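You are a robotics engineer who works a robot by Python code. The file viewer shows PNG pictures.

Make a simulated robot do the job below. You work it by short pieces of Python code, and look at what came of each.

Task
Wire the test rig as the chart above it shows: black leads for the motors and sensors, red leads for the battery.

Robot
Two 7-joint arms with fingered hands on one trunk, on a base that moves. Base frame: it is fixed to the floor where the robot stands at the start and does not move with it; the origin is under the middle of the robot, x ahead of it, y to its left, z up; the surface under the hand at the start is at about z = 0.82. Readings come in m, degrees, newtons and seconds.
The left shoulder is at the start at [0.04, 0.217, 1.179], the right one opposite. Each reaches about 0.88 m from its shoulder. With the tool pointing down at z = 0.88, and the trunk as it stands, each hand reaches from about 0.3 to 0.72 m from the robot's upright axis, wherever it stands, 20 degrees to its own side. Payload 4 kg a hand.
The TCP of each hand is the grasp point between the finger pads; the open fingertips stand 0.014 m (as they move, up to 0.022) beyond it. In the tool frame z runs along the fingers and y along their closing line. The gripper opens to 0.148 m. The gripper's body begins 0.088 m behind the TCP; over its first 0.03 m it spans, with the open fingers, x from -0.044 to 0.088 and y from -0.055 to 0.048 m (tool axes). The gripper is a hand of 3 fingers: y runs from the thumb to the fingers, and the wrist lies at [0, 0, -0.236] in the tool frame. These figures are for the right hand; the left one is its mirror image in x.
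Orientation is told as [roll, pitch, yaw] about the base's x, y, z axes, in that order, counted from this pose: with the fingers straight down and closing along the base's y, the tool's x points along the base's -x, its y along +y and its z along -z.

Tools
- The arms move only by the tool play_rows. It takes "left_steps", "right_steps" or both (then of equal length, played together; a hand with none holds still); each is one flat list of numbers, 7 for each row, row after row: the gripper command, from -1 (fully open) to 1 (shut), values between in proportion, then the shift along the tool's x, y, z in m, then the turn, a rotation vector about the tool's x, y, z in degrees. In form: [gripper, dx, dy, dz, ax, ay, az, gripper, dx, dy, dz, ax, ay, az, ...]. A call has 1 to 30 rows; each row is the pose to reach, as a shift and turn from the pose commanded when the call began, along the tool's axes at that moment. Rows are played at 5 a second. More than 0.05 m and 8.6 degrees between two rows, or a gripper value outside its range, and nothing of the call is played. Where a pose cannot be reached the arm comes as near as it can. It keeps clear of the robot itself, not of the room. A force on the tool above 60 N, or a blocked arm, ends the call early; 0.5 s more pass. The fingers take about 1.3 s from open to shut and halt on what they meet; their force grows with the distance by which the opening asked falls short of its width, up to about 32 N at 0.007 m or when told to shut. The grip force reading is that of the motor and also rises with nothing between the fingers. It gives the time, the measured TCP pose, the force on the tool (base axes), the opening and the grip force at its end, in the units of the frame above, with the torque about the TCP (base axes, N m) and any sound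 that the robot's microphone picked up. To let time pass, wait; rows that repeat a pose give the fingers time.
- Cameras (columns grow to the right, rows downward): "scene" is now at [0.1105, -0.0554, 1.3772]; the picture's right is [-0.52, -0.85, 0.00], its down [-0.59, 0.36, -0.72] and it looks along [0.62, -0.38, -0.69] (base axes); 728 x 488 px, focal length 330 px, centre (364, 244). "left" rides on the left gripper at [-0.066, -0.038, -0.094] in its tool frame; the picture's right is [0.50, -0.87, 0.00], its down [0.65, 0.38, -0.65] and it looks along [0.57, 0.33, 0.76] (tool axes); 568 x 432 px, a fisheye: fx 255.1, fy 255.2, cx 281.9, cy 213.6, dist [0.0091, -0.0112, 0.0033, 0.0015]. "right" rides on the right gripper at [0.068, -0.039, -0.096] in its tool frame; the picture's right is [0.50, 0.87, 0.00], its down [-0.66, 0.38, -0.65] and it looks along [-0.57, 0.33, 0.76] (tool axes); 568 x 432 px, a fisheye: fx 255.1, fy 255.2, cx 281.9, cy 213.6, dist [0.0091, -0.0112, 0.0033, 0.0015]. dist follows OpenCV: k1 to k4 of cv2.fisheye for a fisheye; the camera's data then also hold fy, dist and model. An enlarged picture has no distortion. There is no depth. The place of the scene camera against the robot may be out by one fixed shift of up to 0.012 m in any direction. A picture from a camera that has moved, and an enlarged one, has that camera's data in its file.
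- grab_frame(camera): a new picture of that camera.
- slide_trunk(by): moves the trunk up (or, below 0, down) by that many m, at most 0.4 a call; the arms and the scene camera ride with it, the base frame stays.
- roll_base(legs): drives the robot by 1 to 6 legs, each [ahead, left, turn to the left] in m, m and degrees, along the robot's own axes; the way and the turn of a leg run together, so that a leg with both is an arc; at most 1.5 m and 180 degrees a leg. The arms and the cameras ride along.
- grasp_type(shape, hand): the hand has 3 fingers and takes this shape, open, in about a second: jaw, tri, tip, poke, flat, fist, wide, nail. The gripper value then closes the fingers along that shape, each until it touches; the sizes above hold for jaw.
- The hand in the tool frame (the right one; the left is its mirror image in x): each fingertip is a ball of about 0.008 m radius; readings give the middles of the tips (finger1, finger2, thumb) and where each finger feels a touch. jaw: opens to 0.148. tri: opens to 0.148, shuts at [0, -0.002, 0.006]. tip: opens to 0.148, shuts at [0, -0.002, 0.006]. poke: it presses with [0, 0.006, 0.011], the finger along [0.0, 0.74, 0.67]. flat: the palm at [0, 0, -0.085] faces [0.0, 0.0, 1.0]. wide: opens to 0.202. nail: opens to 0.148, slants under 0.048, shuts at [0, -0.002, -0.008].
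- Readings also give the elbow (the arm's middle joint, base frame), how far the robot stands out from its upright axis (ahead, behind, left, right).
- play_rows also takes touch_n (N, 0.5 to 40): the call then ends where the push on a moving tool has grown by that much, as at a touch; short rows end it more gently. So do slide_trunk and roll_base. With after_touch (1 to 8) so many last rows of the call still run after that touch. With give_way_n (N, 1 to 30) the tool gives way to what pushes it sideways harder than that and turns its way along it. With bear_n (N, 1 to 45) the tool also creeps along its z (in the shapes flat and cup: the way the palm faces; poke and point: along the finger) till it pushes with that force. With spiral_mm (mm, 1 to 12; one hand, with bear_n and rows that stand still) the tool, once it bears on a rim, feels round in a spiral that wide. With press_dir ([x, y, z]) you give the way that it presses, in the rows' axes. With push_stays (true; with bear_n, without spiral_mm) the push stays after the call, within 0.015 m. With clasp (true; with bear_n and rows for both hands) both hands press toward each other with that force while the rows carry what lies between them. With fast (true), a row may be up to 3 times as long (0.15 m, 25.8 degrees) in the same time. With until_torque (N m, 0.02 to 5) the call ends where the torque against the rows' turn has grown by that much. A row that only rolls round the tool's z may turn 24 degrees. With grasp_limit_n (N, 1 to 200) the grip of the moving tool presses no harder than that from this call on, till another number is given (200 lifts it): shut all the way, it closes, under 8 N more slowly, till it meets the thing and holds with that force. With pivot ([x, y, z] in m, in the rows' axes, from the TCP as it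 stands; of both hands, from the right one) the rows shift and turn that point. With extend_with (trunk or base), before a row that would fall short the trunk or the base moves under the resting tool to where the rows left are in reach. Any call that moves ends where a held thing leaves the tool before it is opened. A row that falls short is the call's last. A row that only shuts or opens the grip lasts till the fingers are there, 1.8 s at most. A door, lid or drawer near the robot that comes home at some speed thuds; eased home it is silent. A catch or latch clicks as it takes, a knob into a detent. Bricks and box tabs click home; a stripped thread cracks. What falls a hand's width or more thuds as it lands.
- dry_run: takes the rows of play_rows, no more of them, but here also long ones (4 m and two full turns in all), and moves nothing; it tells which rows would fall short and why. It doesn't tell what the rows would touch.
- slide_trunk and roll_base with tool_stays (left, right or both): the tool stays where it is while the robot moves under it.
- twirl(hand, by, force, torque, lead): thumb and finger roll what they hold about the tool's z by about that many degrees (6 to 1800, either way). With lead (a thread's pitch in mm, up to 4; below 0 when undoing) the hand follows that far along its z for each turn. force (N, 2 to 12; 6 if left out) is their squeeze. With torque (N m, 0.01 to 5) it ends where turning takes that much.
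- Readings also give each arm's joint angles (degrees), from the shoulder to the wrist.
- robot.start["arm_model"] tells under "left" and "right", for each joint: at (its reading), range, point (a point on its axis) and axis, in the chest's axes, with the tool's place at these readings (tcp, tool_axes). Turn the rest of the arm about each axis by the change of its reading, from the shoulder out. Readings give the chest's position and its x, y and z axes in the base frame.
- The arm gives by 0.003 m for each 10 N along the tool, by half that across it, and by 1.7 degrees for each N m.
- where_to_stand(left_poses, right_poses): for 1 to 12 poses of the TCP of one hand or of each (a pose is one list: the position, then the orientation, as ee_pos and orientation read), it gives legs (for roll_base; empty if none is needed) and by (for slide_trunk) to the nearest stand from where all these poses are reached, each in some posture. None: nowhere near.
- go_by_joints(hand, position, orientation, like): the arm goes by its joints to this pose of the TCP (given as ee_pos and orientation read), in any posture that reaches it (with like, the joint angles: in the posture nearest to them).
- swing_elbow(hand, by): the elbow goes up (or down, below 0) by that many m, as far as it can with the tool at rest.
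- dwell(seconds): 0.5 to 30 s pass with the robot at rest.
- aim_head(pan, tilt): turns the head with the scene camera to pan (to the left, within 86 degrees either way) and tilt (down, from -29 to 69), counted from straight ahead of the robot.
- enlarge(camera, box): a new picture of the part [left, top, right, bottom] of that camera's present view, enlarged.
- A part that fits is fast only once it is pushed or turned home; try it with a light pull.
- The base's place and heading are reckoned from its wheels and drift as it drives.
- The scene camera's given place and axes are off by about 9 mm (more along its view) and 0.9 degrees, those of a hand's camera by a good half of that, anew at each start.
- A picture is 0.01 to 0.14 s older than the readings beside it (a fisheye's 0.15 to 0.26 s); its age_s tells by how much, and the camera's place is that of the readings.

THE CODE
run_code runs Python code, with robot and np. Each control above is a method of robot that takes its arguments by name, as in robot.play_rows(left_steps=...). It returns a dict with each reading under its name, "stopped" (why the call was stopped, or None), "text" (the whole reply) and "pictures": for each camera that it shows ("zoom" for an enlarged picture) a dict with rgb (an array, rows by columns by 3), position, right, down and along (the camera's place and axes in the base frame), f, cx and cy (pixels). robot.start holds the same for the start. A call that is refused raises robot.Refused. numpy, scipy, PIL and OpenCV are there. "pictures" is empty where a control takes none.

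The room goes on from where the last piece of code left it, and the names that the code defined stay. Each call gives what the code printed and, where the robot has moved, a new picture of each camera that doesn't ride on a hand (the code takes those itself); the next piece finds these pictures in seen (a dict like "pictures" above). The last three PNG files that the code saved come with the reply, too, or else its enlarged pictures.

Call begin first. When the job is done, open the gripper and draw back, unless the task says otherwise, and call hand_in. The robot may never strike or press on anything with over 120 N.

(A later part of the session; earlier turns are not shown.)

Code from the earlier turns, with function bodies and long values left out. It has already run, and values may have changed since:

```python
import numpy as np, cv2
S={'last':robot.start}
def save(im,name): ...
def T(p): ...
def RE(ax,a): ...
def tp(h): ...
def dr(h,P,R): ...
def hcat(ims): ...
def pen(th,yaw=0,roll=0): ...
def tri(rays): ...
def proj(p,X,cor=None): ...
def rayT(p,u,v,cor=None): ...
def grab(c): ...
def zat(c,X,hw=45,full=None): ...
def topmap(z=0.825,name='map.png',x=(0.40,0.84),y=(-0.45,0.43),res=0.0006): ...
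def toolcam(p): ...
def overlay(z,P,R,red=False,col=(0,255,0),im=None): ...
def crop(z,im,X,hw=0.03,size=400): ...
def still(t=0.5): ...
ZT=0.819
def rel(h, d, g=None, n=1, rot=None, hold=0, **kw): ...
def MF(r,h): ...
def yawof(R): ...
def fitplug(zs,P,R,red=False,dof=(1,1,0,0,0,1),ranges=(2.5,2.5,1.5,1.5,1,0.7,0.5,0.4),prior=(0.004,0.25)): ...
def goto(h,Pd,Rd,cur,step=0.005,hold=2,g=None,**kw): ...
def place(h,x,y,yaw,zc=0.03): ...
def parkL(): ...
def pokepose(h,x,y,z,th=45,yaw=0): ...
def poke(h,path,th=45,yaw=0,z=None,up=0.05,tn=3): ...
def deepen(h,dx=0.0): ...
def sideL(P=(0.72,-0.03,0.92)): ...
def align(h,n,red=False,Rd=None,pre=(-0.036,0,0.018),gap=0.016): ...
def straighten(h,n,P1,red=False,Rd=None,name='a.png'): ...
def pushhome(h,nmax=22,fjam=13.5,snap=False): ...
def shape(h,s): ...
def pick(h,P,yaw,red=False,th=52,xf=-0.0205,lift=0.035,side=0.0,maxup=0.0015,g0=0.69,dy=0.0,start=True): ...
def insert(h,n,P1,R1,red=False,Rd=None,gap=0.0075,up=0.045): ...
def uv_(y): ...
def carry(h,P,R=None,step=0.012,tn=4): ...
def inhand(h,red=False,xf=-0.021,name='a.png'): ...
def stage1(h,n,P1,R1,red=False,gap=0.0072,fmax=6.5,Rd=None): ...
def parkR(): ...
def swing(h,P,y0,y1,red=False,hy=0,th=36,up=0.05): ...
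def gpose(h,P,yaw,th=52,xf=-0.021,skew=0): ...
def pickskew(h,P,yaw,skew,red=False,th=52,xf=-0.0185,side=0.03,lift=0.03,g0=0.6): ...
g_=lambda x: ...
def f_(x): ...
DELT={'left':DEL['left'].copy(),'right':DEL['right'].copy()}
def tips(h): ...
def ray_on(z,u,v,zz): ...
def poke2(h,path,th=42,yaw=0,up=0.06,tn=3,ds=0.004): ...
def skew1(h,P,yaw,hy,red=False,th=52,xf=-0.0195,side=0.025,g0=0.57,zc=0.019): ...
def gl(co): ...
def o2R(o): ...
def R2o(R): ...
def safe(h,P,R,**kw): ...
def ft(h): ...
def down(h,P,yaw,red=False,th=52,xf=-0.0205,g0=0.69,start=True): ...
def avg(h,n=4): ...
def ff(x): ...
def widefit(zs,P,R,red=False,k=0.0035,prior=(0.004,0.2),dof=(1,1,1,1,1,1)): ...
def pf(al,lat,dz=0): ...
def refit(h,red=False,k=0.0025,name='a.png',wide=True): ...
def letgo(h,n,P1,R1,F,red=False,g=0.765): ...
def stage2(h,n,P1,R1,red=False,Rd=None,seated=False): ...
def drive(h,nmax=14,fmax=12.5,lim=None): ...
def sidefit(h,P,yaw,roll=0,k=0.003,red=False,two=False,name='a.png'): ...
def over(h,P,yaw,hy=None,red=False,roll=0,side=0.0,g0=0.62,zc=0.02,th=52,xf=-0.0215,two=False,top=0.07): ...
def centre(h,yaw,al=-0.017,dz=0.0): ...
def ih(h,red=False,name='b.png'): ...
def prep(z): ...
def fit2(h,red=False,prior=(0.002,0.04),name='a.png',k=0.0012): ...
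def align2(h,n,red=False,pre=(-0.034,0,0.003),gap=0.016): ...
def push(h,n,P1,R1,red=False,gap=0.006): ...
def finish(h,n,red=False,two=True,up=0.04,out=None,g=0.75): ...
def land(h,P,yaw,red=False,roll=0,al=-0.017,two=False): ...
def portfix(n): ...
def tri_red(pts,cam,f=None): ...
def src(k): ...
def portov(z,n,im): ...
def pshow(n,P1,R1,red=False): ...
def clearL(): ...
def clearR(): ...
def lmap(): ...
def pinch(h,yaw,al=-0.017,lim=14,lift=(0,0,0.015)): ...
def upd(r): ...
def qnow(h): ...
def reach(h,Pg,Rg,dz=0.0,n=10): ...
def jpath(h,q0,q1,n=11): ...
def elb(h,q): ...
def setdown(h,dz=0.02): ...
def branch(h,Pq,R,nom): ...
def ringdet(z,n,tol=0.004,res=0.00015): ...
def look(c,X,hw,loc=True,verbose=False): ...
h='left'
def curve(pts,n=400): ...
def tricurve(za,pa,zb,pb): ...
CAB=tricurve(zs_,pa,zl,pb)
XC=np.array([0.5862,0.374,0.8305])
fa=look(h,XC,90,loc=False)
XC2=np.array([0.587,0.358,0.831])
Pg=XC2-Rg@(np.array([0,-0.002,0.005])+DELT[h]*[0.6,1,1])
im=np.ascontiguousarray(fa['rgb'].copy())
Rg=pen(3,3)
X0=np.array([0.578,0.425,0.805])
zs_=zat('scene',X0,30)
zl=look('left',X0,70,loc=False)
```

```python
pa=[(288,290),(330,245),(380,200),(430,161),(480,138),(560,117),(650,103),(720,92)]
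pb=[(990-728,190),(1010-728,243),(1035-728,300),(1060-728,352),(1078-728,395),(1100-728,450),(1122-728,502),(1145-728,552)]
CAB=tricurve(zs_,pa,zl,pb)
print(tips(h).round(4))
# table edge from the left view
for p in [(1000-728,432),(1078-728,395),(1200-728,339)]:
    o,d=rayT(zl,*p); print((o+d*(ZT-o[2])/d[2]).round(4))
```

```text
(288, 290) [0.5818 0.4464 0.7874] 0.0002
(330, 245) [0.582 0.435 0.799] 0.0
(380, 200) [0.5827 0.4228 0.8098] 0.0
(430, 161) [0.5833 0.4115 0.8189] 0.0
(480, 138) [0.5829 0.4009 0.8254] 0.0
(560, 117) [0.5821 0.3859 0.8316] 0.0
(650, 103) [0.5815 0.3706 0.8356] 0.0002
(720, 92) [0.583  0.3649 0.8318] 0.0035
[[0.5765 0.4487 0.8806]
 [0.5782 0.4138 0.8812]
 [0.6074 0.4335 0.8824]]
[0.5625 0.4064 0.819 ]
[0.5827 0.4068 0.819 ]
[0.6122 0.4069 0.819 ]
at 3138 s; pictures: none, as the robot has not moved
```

```python
Rg=pen(0,2); XC2=np.array([0.583,0.371,0.826])
Pg=XC2-Rg@(np.array([0,-0.001,0.006])+DELT[h]*[0.6,1,1])
safe(h,Pg+[0,0,0.05],Rg,step=0.012,g=0.66); still(0.5)
r=goto(h,Pg+[0,0,0.025],Rg,toolcam(grab(h)),step=0.008,hold=1); still(0.5)
print(tips(h).round(4),S['last']['left_width'],qnow(h))
z=look(h,XC2,80,loc=False); im=np.ascontiguousarray(z['rgb'].copy())
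for u,v_ in proj(z,CAB): cv2.circle(im,(int(u),int(v_)),3,(0,255,0),-1)
for t in tips(h):
    u,v_=proj(z,np.r_[t[:2],0.831]); cv2.circle(im,(int(u),int(v_)),5,(255,0,0),-1)
save(hcat([grab(h)['rgb'],im]),'a.png')
```

```text
[[0.57   0.3892 0.8522]
 [0.5707 0.3536 0.8521]
 [0.6005 0.3724 0.8521]] 0.0236 [ 103.1   56.3 -117.7   94.1  121.1  -86.5 -116.7]
at 3142 s; pictures: scene, a.png
```

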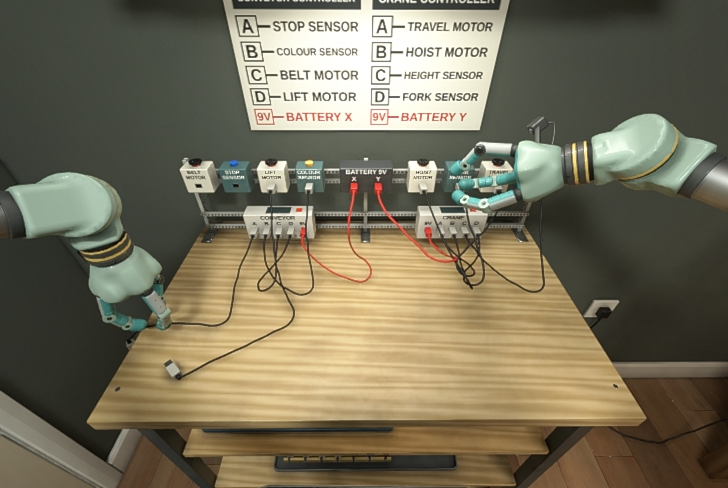

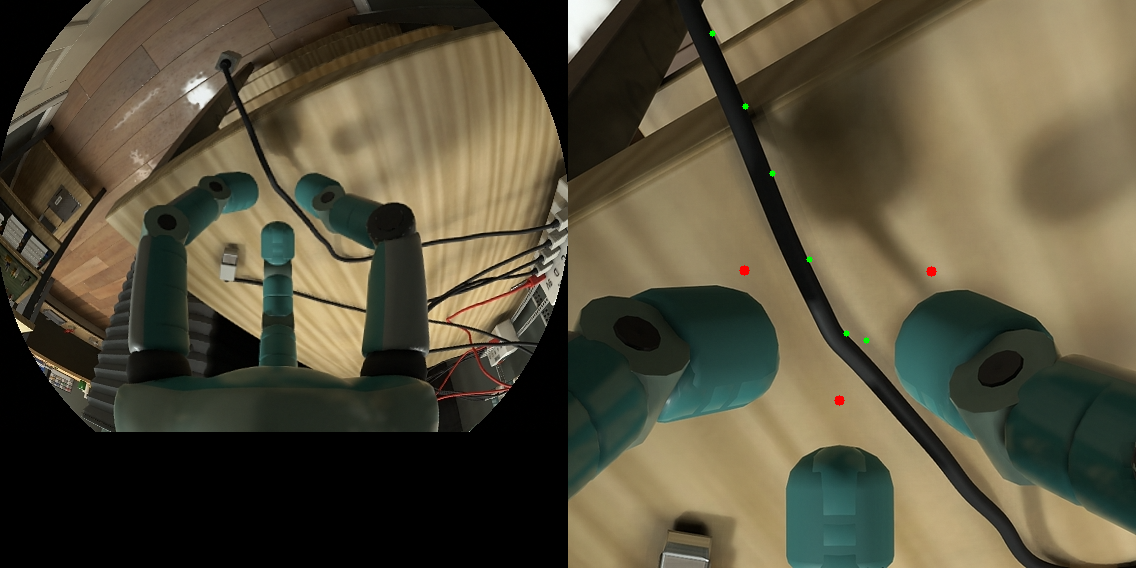

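```python
rel(h,[-0.002,0,0],n=1,hold=1)
r=rel(h,[0,0,-0.029],n=10,touch_n=2); still(); print(tips(h).round(4),ft(h))
rel(h,[0,0,-0.0003],g=0.76,hold=4,grasp_limit_n=7); print(ft(h))
rel(h,[0,0,-0.001],g=0.84,hold=4,grasp_limit_n=7); print(ft(h))
rel(h,[0,0,-0.001],g=1.0,hold=6,grasp_limit_n=7); print(ft(h))
save(hcat([grab(h)['rgb'],look(h,XC2,60,loc=False)['rgb']]),'a.png')
```

```text
STOP stopped in row 10 (left hand): the force on the tool changed by as much as was asked; the commanded pose now lies on the row's line, as far along as the tool got
[[0.568  0.3887 0.8256]
 [0.5699 0.3542 0.8249]
 [0.5995 0.3723 0.825 ]] w 0.0247 f 0.0 r=[0.0206 0.0199 0.0201] z=[0.0056 0.0062 0.0062] F=[0.  0.3 0.7] touch=[[-0.0167, 0.009, 0.0152], None, None]
w 0.0178 f 0.1 r=[0.0162 0.016  0.0155] z=[0.0058 0.0059 0.0062] F=[ 0.2 -0.1  0.2] touch=None
STOP stopped in row 5 (left hand): the held thing left the tool; the commanded pose is now the measured one
w 0.0115 f 0.1 r=[0.0137 0.013  0.0139] z=[0.0061 0.0046 0.0064] F=[-0.  -0.1 -0.1] touch=None
w 0.0000 f 7.5 r=[0.006  0.006  0.0038] z=[0.0076 0.0064 0.0073] F=[-0.8  1.9  5.9] touch=[[-0.005, 0.0036, 0.0132], None, None]
at 3150 s; pictures: scene, a.png
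```

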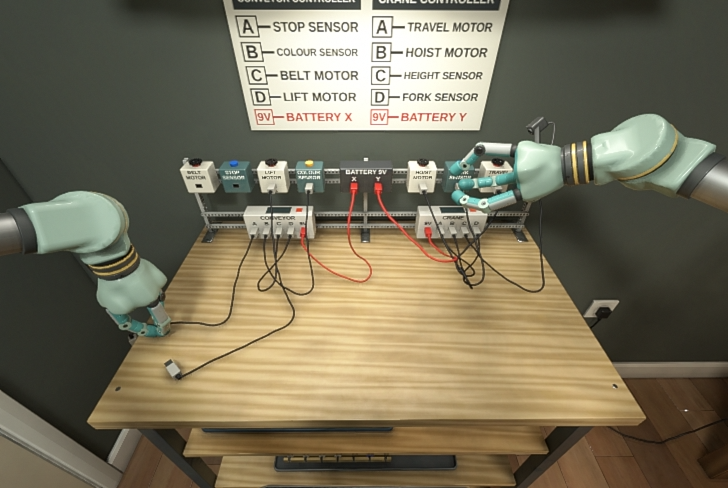

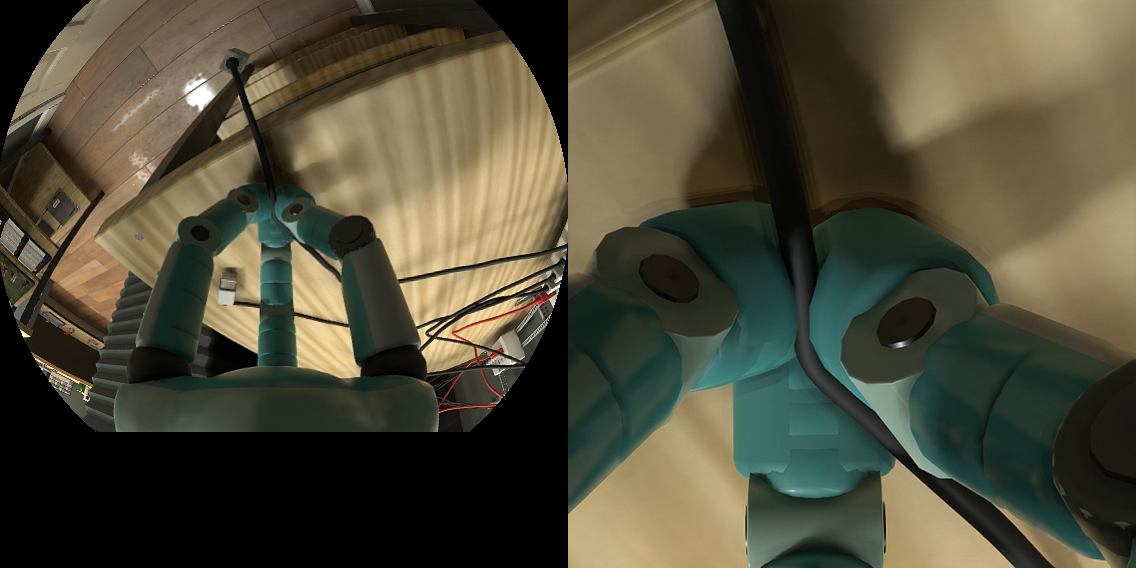

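```python
r=rel(h,[0,0.003,0.03],n=10,hold=1); print(ft(h))
f1=grab(h)
r=rel(h,[0.005,0.005,0.07],n=16,hold=2,touch_n=3); print(r['stopped'],ft(h)); still(1.0)
save(hcat([f1['rgb'],grab(h)['rgb']]),'a.png')
save(zat('scene',np.array([0.59,0.37,0.88]),90)['rgb'],'b.png')
```

```text
w 0.0000 f 6.6 r=[0.006  0.006  0.0038] z=[0.0076 0.0064 0.0073] F=[ 0.1  0.  -0.9] touch=None
None w 0.0000 f 6.9 r=[0.006  0.006  0.0038] z=[0.0076 0.0064 0.0073] F=[-0.1  0.1 -0.2] touch=None
at 3157 s; pictures: scene, a.png, b.png
```

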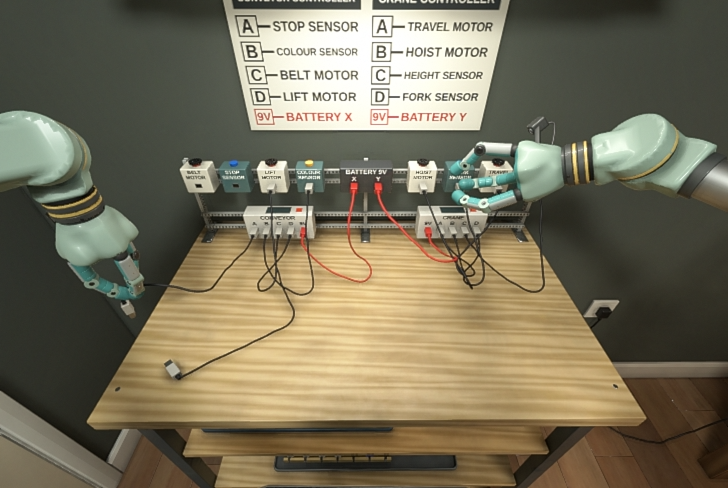

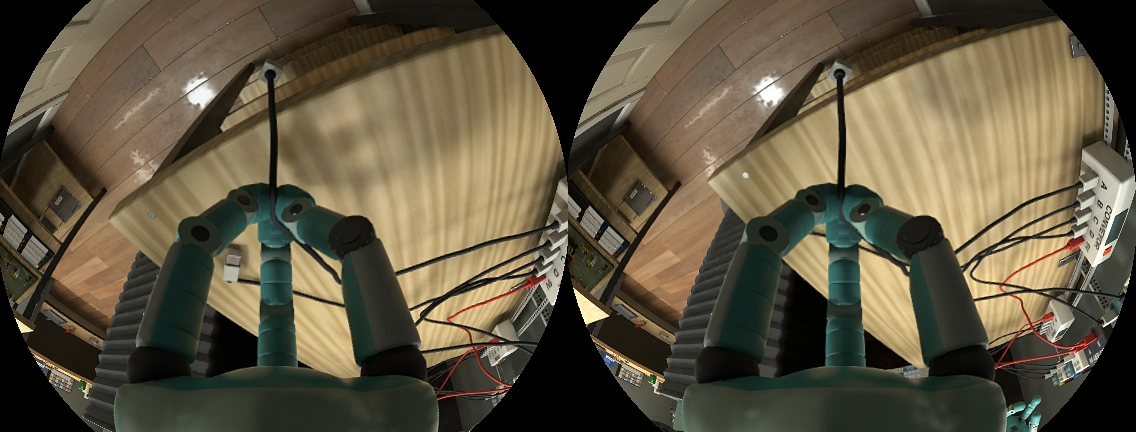

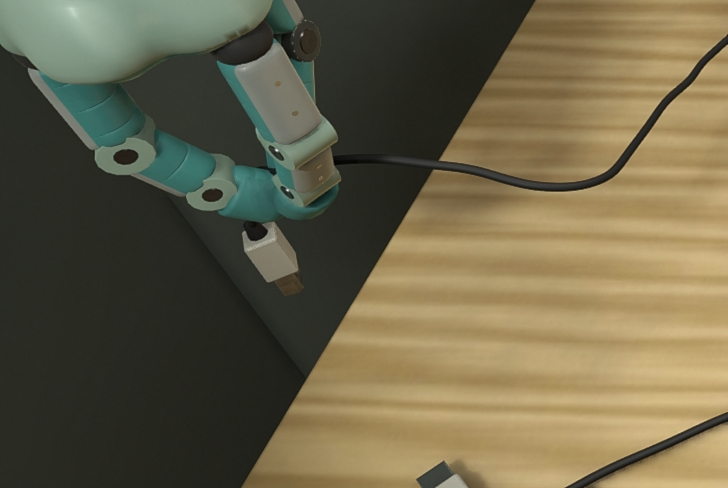

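```python
r=rel(h,[0,0,0.018],n=4,hold=1)
print(tp(h)[0])
carry(h,[0.575,0.30,0.95],pen(0,-15),step=0.008,tn=3); print(qnow(h))
print(dr(h,[0.575,0.255,0.95],pen(0,-55)))
still(0.6)
save(grab(h)['rgb'],'a.png')
save(zat('scene',np.array([0.62,0.28,0.88]),110)['rgb'],'b.png')
```

```text
[0.58130429 0.37630542 0.9514    ]
carry [0.575 0.3   0.95 ] [ 0.5 -0.4 -0.1] 0.0
[ 110.5   51.1 -112.4   99.1  131.8  -98.5 -119.1]
every row is in reach
left fingertips at the last pose, as now bent (base frame): [[0.632, 0.038, 0.944], [0.624, 0.036, 0.944], [0.629, 0.03, 0.944]]
at 3163 s; pictures: scene, a.png, b.png
```

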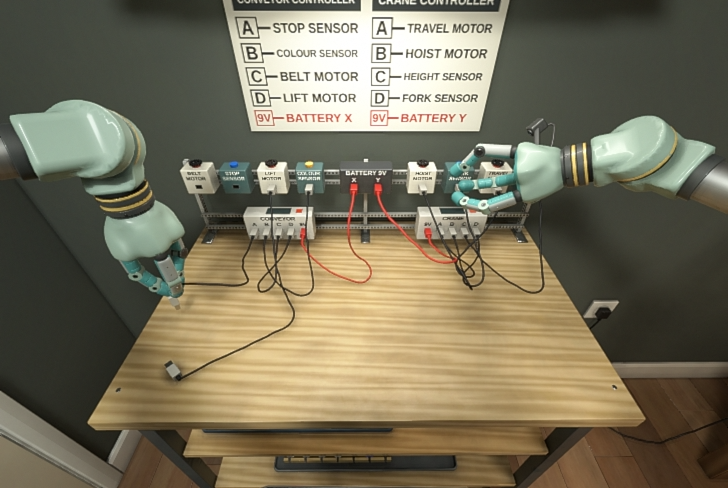

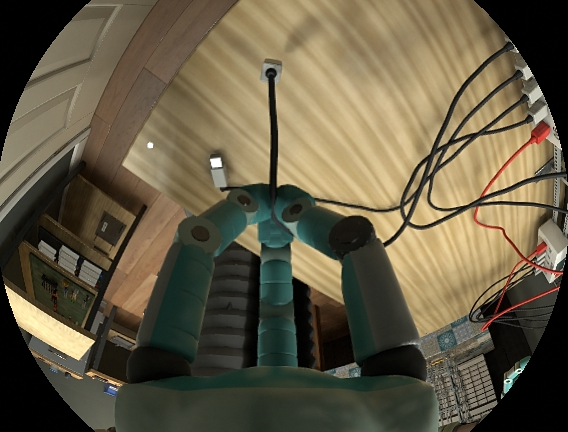

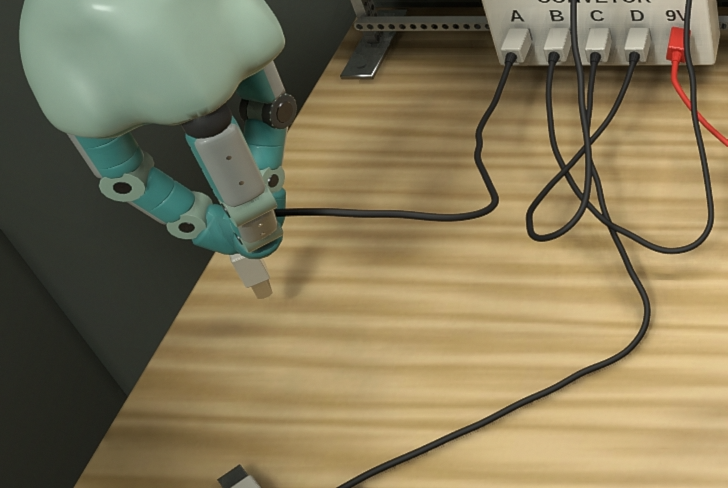

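```python
carry(h,[0.575,0.255,0.95],pen(0,-55),step=0.006,tn=3); print(qnow(h)); still(1.0)
Pt,Rt=toolcam(grab(h)); Xg=Pt+np.array([0.055,0.025,-0.06])
zs_=zat('scene',Xg,60); zl=look('left',Xg,70,loc=False)
save(hcat([zs_['rgb'],zl['rgb']]),'a.png'); save(grab(h)['rgb'],'b.png')
```

```text
carry [0.575 0.255 0.95 ] [-0.4  0.2 -0.3] 0.0
[ 106.1   47.2 -105.   101.3  131.5 -102.2 -149.7]
at 3167 s; pictures: scene, a.png, b.png
```

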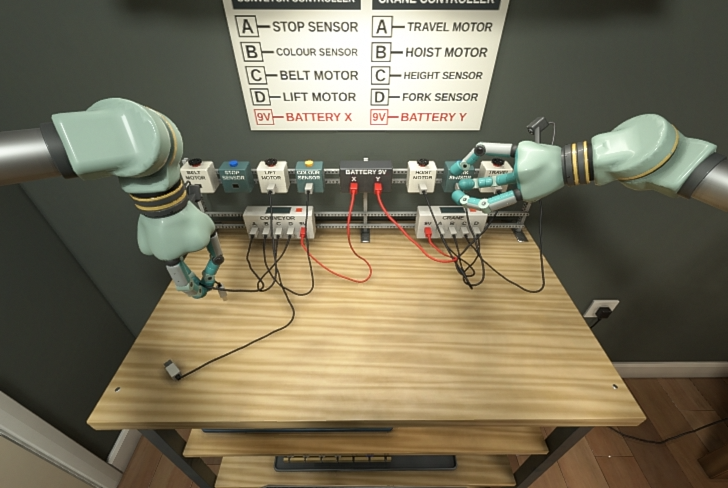

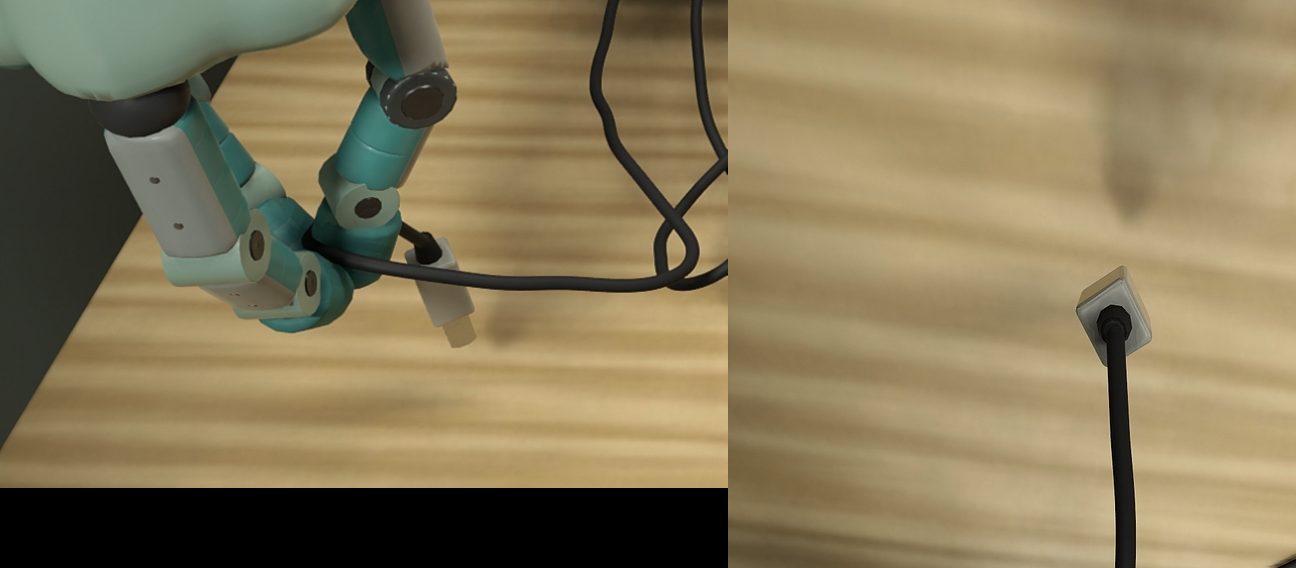

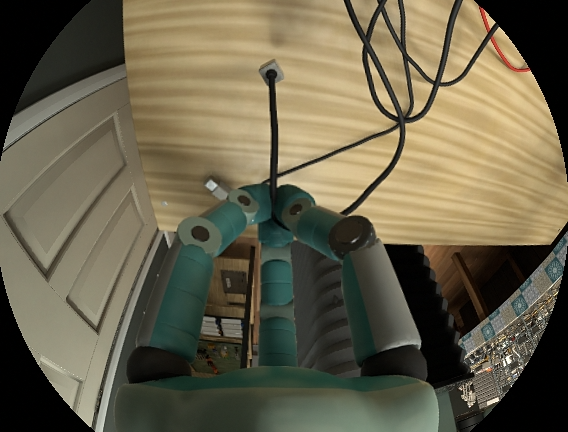

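```python
Xb,e=tri([rayT(zs_,425,243),rayT(zl,1114-728,326)]); print(Xb.round(4),np.round(e,4))
o,d=rayT(zs_,462,343); 
# nose: on scene ray, 0.044 from the boot
for t in np.arange(0.6,0.9,0.0005):
    X=o+d*t
    if abs(np.linalg.norm(X-Xb)-0.044)<0.0003: print(X.round(4))
print(tips(h).round(4))
```

```text
[0.6374 0.2643 0.8842] [0.0002 0.0002]
[0.5996 0.2415 0.8819]
[0.5999 0.2416 0.8816]
[0.635  0.2637 0.8403]
[[0.5808 0.2608 0.939 ]
 [0.5725 0.257  0.9402]
 [0.5799 0.2519 0.9393]]
at 3167 s; pictures: none, as the robot has not moved
```

```python
r=rel(h,[0.03,0.03,0],n=10,touch_n=3); still(0.8)
r=rel(h,[0,0,-0.021],n=8,touch_n=3); still(0.5)
ims=[grab(h)['rgb']]
pp=np.array([(0,0),(-0.015,-0.004),(-0.03,-0.014),(-0.044,-0.036)])
for a_,b_ in zip(pp[:-1],pp[1:]):
    d=b_-a_; r=rel(h,[d[0],0,d[1]],n=6,touch_n=3)
still(0.5); ims.append(grab(h)['rgb']); save(hcat(ims),'a.png'); print(tips(h).round(4))
save(zat('scene',np.array([0.62,0.28,0.85]),80)['rgb'],'b.png')
```

```text
[[0.5651 0.292  0.8819]
 [0.5567 0.2882 0.8831]
 [0.5641 0.2831 0.8822]]
at 3179 s; pictures: scene, a.png, b.png
```

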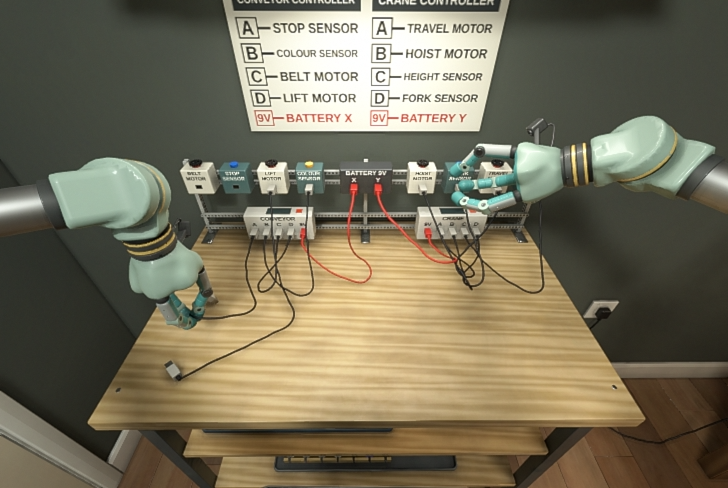

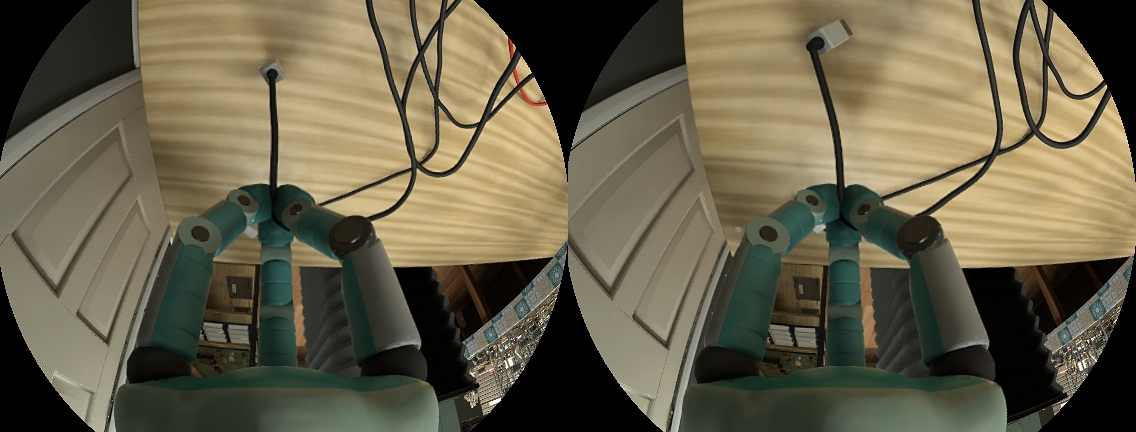

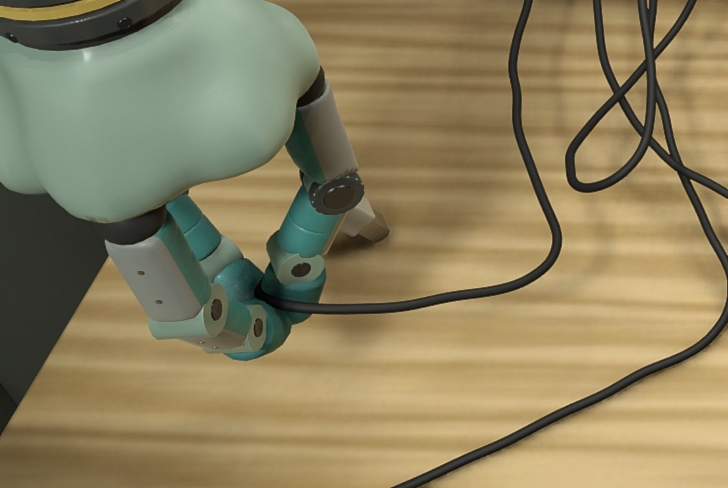

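```python
r=rel(h,[-0.02,-0.015,-0.006],n=8,touch_n=3); still(0.5); ims=[grab(h)['rgb']]
r=rel(h,[-0.015,-0.008,-0.022],n=8,touch_n=3); still(0.5); ims.append(grab(h)['rgb']); save(hcat(ims),'a.png'); print(tips(h).round(4))
save(zat('scene',np.array([0.59,0.27,0.84]),80)['rgb'],'b.png')
```

```text
[[0.5316 0.2674 0.8532]
 [0.5232 0.2636 0.8544]
 [0.5305 0.2585 0.8535]]
at 3185 s; pictures: scene, a.png, b.png
```

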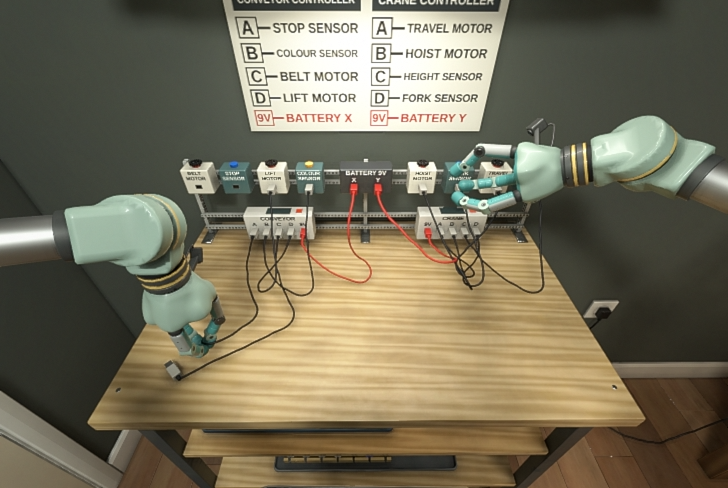

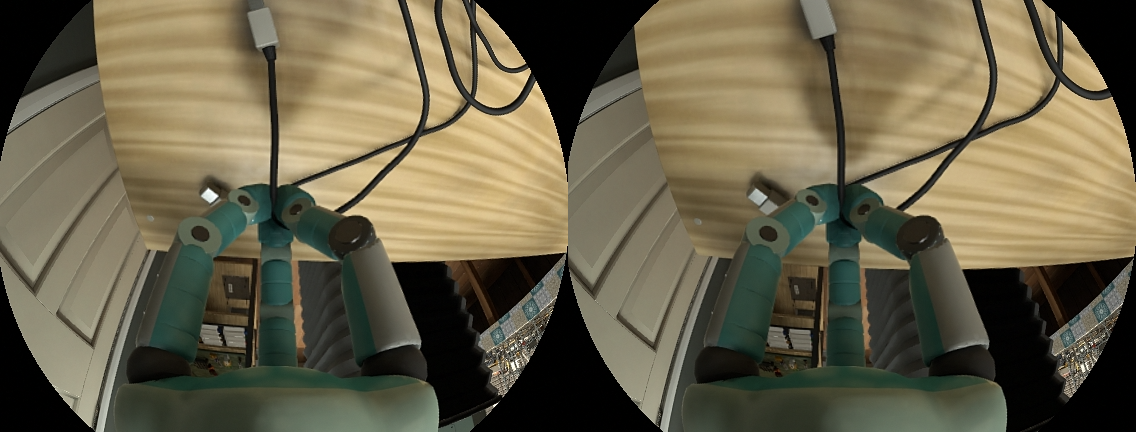

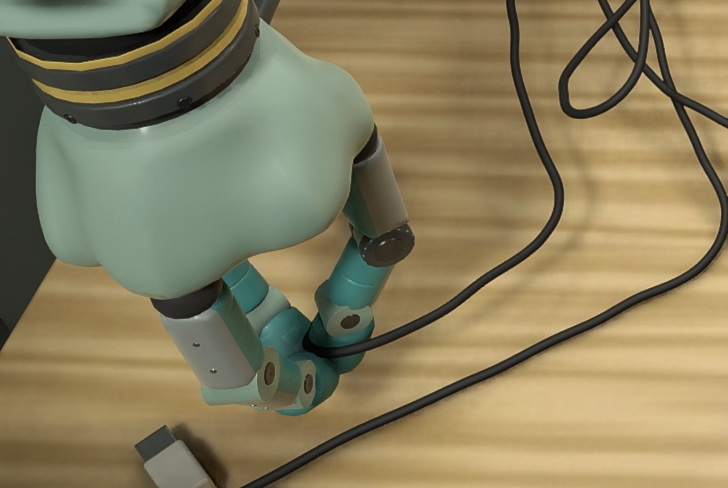

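```python
r=rel(h,[0.002,0,-0.02],n=8,touch_n=2); still(0.5); print(tips(h).round(4))
for g_v in (0.9,0.8,0.72,0.62): rel(h,[0,0,0],g=g_v,hold=3,grasp_limit_n=200)
ims=[grab(h)['rgb']]
r=rel(h,[0,0,0.03],n=8,hold=1); ims.append(grab(h)['rgb']); save(hcat(ims),'a.png')
```

```text
[[0.5318 0.2675 0.8349]
 [0.5234 0.2637 0.8361]
 [0.5308 0.2586 0.8352]]
at 3194 s; pictures: scene, a.png
```

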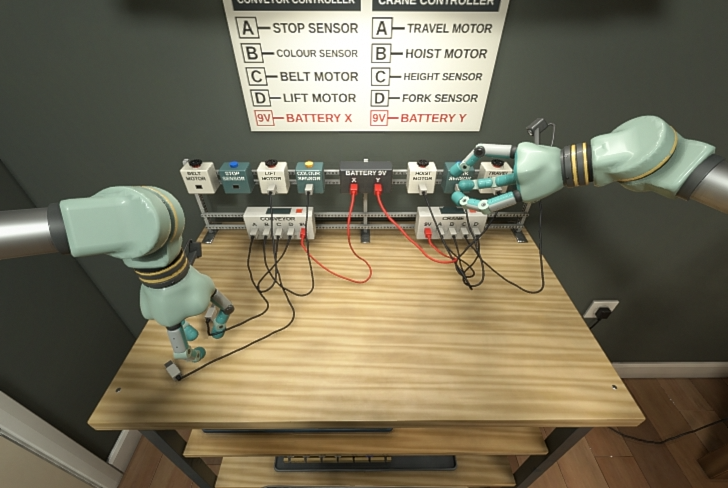

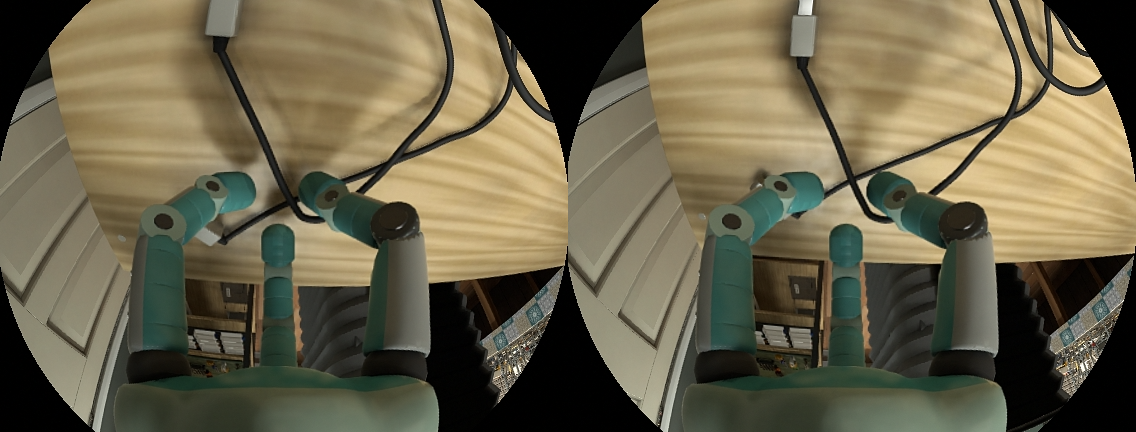

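```python
r=rel(h,[0,0,-0.022],n=6,touch_n=2)
rel(h,[0.003,0.004,0],g=0.5,hold=3); rel(h,[0.005,0.006,0],g=0.35,hold=3); rel(h,[0.005,0.004,0],g=0.2,hold=3)
ims=[grab(h)['rgb']]; print(tips(h).round(4))
r=rel(h,[0,0,0.025],n=8,hold=1); ims.append(grab(h)['rgb']); save(hcat(ims),'a.png')
```

```text
[[0.5589 0.3103 0.8437]
 [0.5053 0.2713 0.8434]
 [0.5648 0.244  0.8435]]
at 3201 s; pictures: scene, a.png
```

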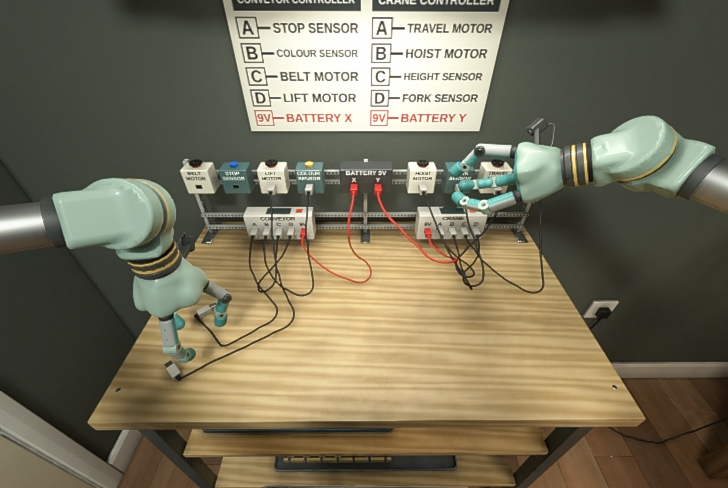

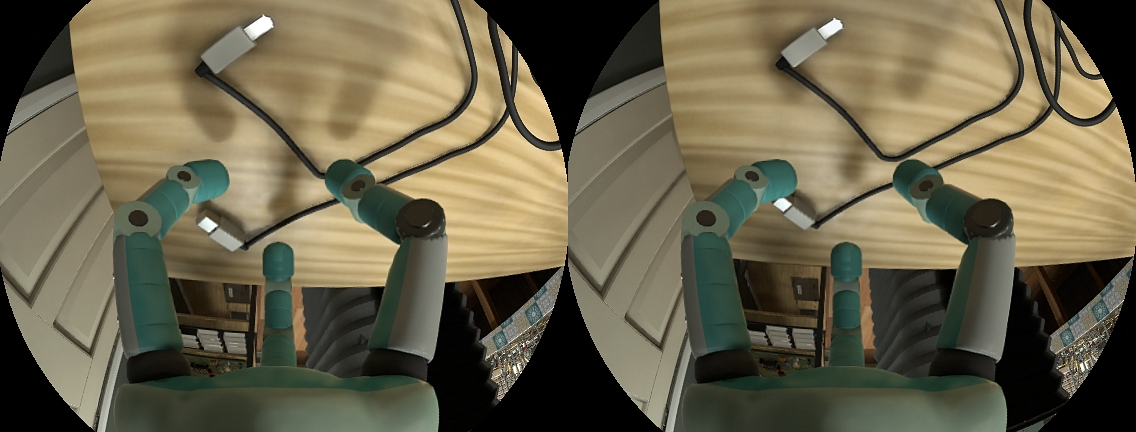

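```python
rel(h,[0,0,0.08],n=5,g=0.6)
safe(h,[0.58,0.33,1.02],pen(30,-25),step=0.02); safe(h,[0.62,0.42,1.06],pen(55,-10),step=0.025); still(0.5); print(qnow(h))
im=topmap(y=(0.05,0.43),x=(0.42,0.86),res=0.0005)
```

```text
[ 102.6   85.3  -92.   116.8   85.8  -57.2 -134. ]
at 3206 s; pictures: scene, map.png
```

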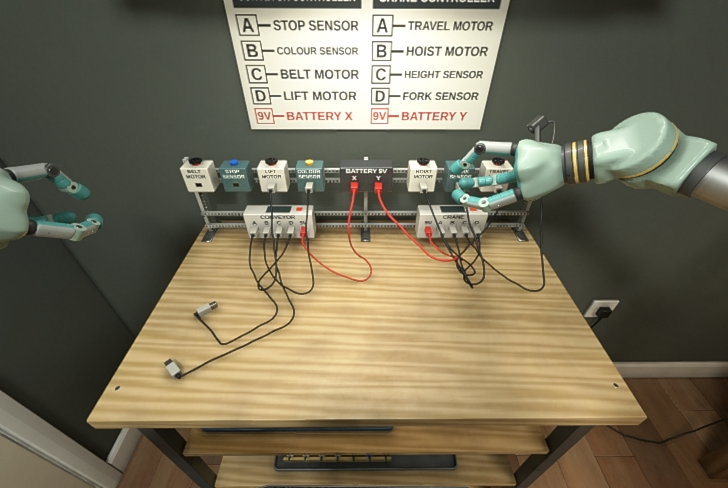

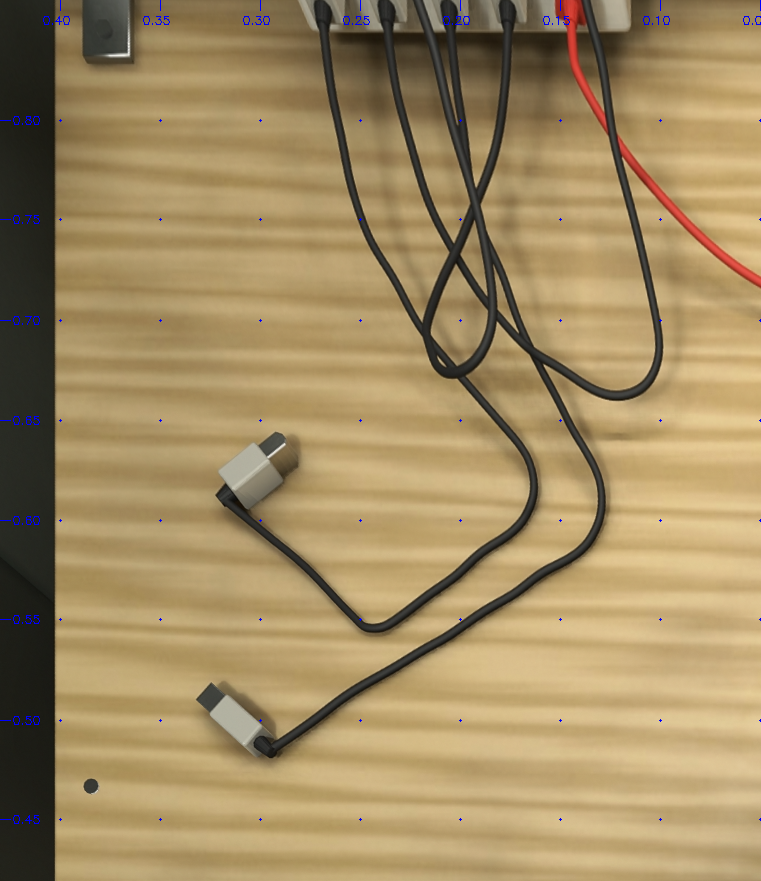

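```python
X0=np.array([0.628,0.30,0.826])
za=zat('scene',X0,22); zl=look('left',X0,30,loc=False)
save(hcat([za['rgb'],zl['rgb']]),'a.png')
zb=zat('scene',np.array([0.69,0.195,0.83]),40); save(zb['rgb'],'b.png')
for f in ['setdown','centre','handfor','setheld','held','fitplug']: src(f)
```

```text
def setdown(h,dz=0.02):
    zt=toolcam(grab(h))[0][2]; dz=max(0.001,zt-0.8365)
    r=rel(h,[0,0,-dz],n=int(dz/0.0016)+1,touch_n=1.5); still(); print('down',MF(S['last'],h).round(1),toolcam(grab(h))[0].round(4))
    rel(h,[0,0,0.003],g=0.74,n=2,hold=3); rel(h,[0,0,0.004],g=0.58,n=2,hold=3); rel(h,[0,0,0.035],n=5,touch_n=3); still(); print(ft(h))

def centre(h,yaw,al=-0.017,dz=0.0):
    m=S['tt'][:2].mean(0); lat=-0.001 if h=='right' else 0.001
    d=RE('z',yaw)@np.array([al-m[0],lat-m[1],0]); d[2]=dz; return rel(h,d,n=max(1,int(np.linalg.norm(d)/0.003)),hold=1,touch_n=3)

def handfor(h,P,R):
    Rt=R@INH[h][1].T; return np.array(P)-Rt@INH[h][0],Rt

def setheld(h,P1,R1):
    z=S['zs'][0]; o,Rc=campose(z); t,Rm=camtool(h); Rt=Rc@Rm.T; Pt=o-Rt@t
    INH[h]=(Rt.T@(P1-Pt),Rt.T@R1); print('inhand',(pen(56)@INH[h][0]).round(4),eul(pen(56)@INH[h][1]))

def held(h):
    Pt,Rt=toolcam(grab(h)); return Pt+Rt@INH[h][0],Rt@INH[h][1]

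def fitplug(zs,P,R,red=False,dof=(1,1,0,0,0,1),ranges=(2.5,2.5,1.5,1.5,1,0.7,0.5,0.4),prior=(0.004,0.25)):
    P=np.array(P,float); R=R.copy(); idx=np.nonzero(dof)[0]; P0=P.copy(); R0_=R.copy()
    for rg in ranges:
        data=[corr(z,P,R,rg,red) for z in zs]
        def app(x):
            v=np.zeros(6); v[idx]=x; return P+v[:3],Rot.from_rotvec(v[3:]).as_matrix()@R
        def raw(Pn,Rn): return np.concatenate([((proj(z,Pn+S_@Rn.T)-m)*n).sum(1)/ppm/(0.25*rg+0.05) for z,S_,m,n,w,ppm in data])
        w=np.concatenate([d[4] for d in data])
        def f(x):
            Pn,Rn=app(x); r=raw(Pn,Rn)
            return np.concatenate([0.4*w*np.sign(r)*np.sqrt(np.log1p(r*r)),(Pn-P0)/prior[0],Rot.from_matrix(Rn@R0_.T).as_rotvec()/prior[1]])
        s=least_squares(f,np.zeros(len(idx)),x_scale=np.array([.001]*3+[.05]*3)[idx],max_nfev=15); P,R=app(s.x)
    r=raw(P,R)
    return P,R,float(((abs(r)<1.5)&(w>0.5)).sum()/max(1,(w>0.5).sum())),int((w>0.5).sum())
at 3206 s; pictures: a.png, b.png
```

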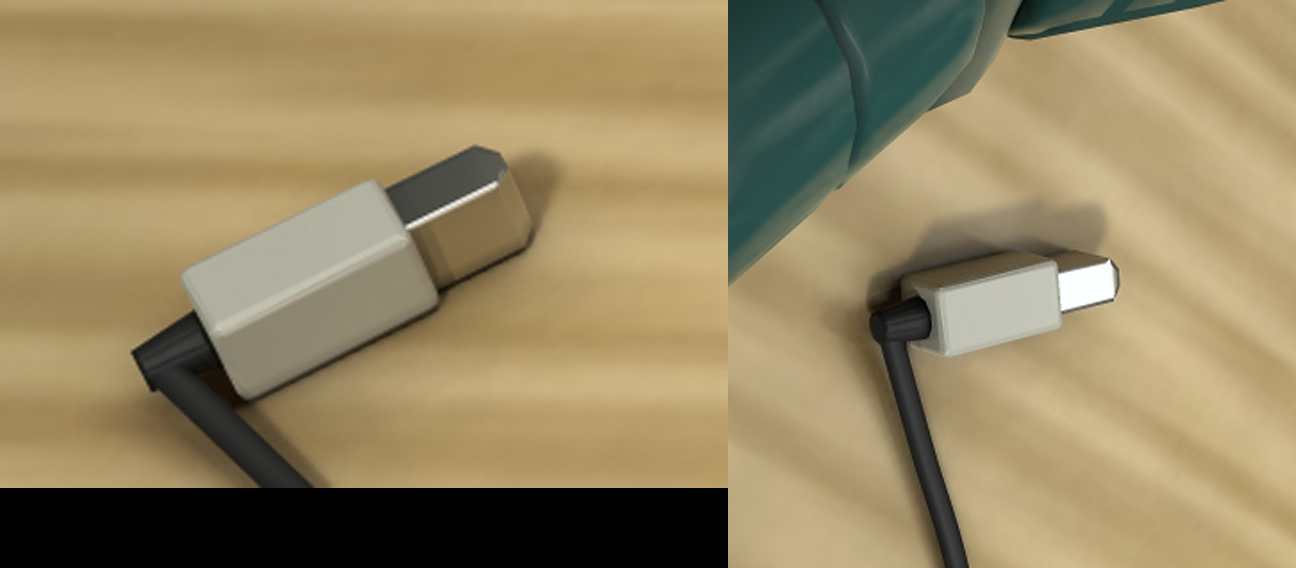

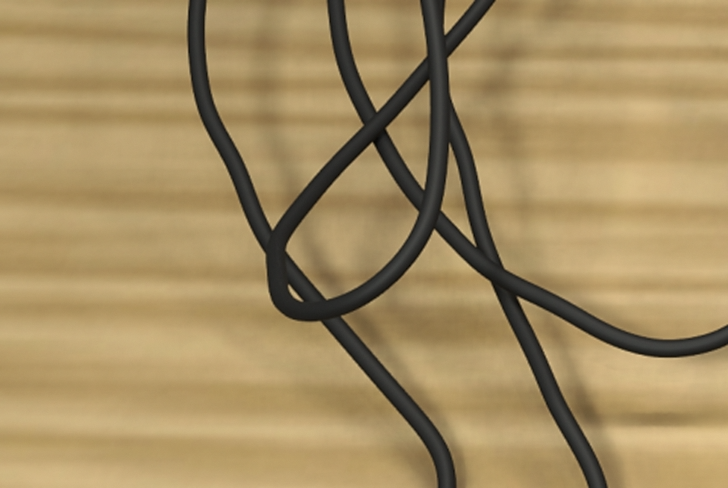

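```python
def scenefit2(x,y,yaw,roll):
    P=np.array([x,y,ZT+(0.007 if roll else 0.006)]); z=zat('scene',P,30)
    P,R,sc,n_=fitplug([z],P,RE('z',yaw)@RE('x',roll),False,ranges=(3,2.5,2,1.5,1,0.7)); print('scene',P.round(4),yawof(R),round(sc,2),n_)
    return P,yawof(R),crop(z,overlay(z,P,R,False),P-R[:,0]*0.006,0.035,568)
P,yaw,im=scenefit2(0.631,0.296,-48,90)
shape(h,'poke')
u_=uv_(yaw); n_=uv_(yaw+90)
st=P[:2]-0.006*u_-0.021*n_
Pp,Rp=pokepose(h,*st,ZT+0.011,42,0)
safe(h,Pp+[0,0,0.07],Rp,step=0.025); safe(h,Pp+[0,0,0.025],Rp); still(0.6)
P1,y1=sidefit(h,P,yaw,90); print(tips(h).round(4),st); save(im,'b.png')
```

```text
scene [0.6286 0.2946 0.826 ] -51.33543312270732 0.98 305
fit [0.6282 0.2971 0.829 ] [ 90.    0.  -50.4] 0.88 206 4.56 [ 0.1 -0.2  0.1]
 tips [[-0.0354, -0.0361, 0.0472], [-0.0106, -0.057, 0.0478]]
[[0.5778 0.3014 0.8762]
 [0.5775 0.2689 0.8768]
 [0.6104 0.2862 0.8535]] [0.60841438 0.28621043]
at 3212 s; pictures: scene, a.png, b.png
```

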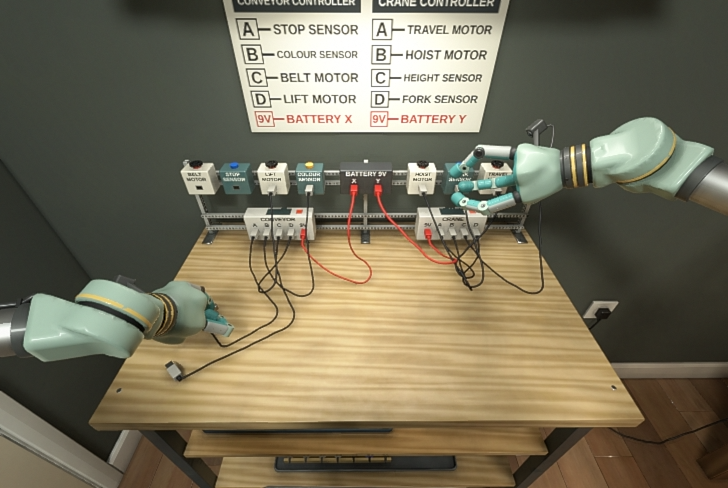

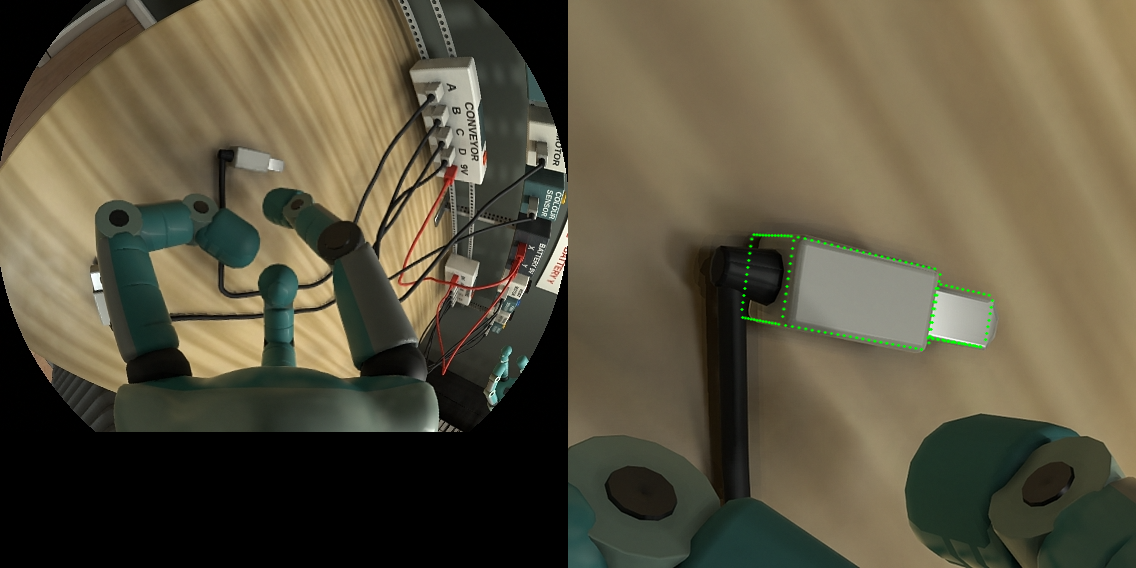

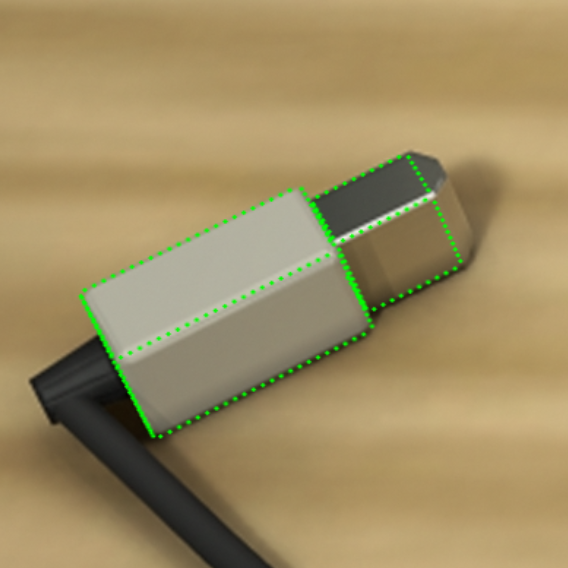

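```python
Pm=np.array([0.6284,0.296]); yw=-51; u_=uv_(yw); n_=uv_(yw+90)
t=tips(h)[2]; st=Pm-0.008*u_-0.020*n_
r=rel(h,np.r_[st,ZT+0.0098]-t,n=7,touch_n=2); still(); print(tips(h)[2].round(4),MF(S['last'],h).round(1))
r=rel(h,np.r_[0.007*n_,0],n=4,hold=1); ims=[look(h,np.r_[Pm,0.826],60,loc=False)['rgb']]
r=rel(h,np.r_[0.015*n_,0.013],n=8,hold=1); r=rel(h,[0,0,0.02],n=3,hold=2); ims.append(look(h,np.r_[Pm,0.826],60,loc=False)['rgb'])
save(hcat(ims),'a.png')
```

```text
[0.6067 0.2907 0.8299] [-0.4  0.1 -0.1]
at 3218 s; pictures: scene, a.png
```

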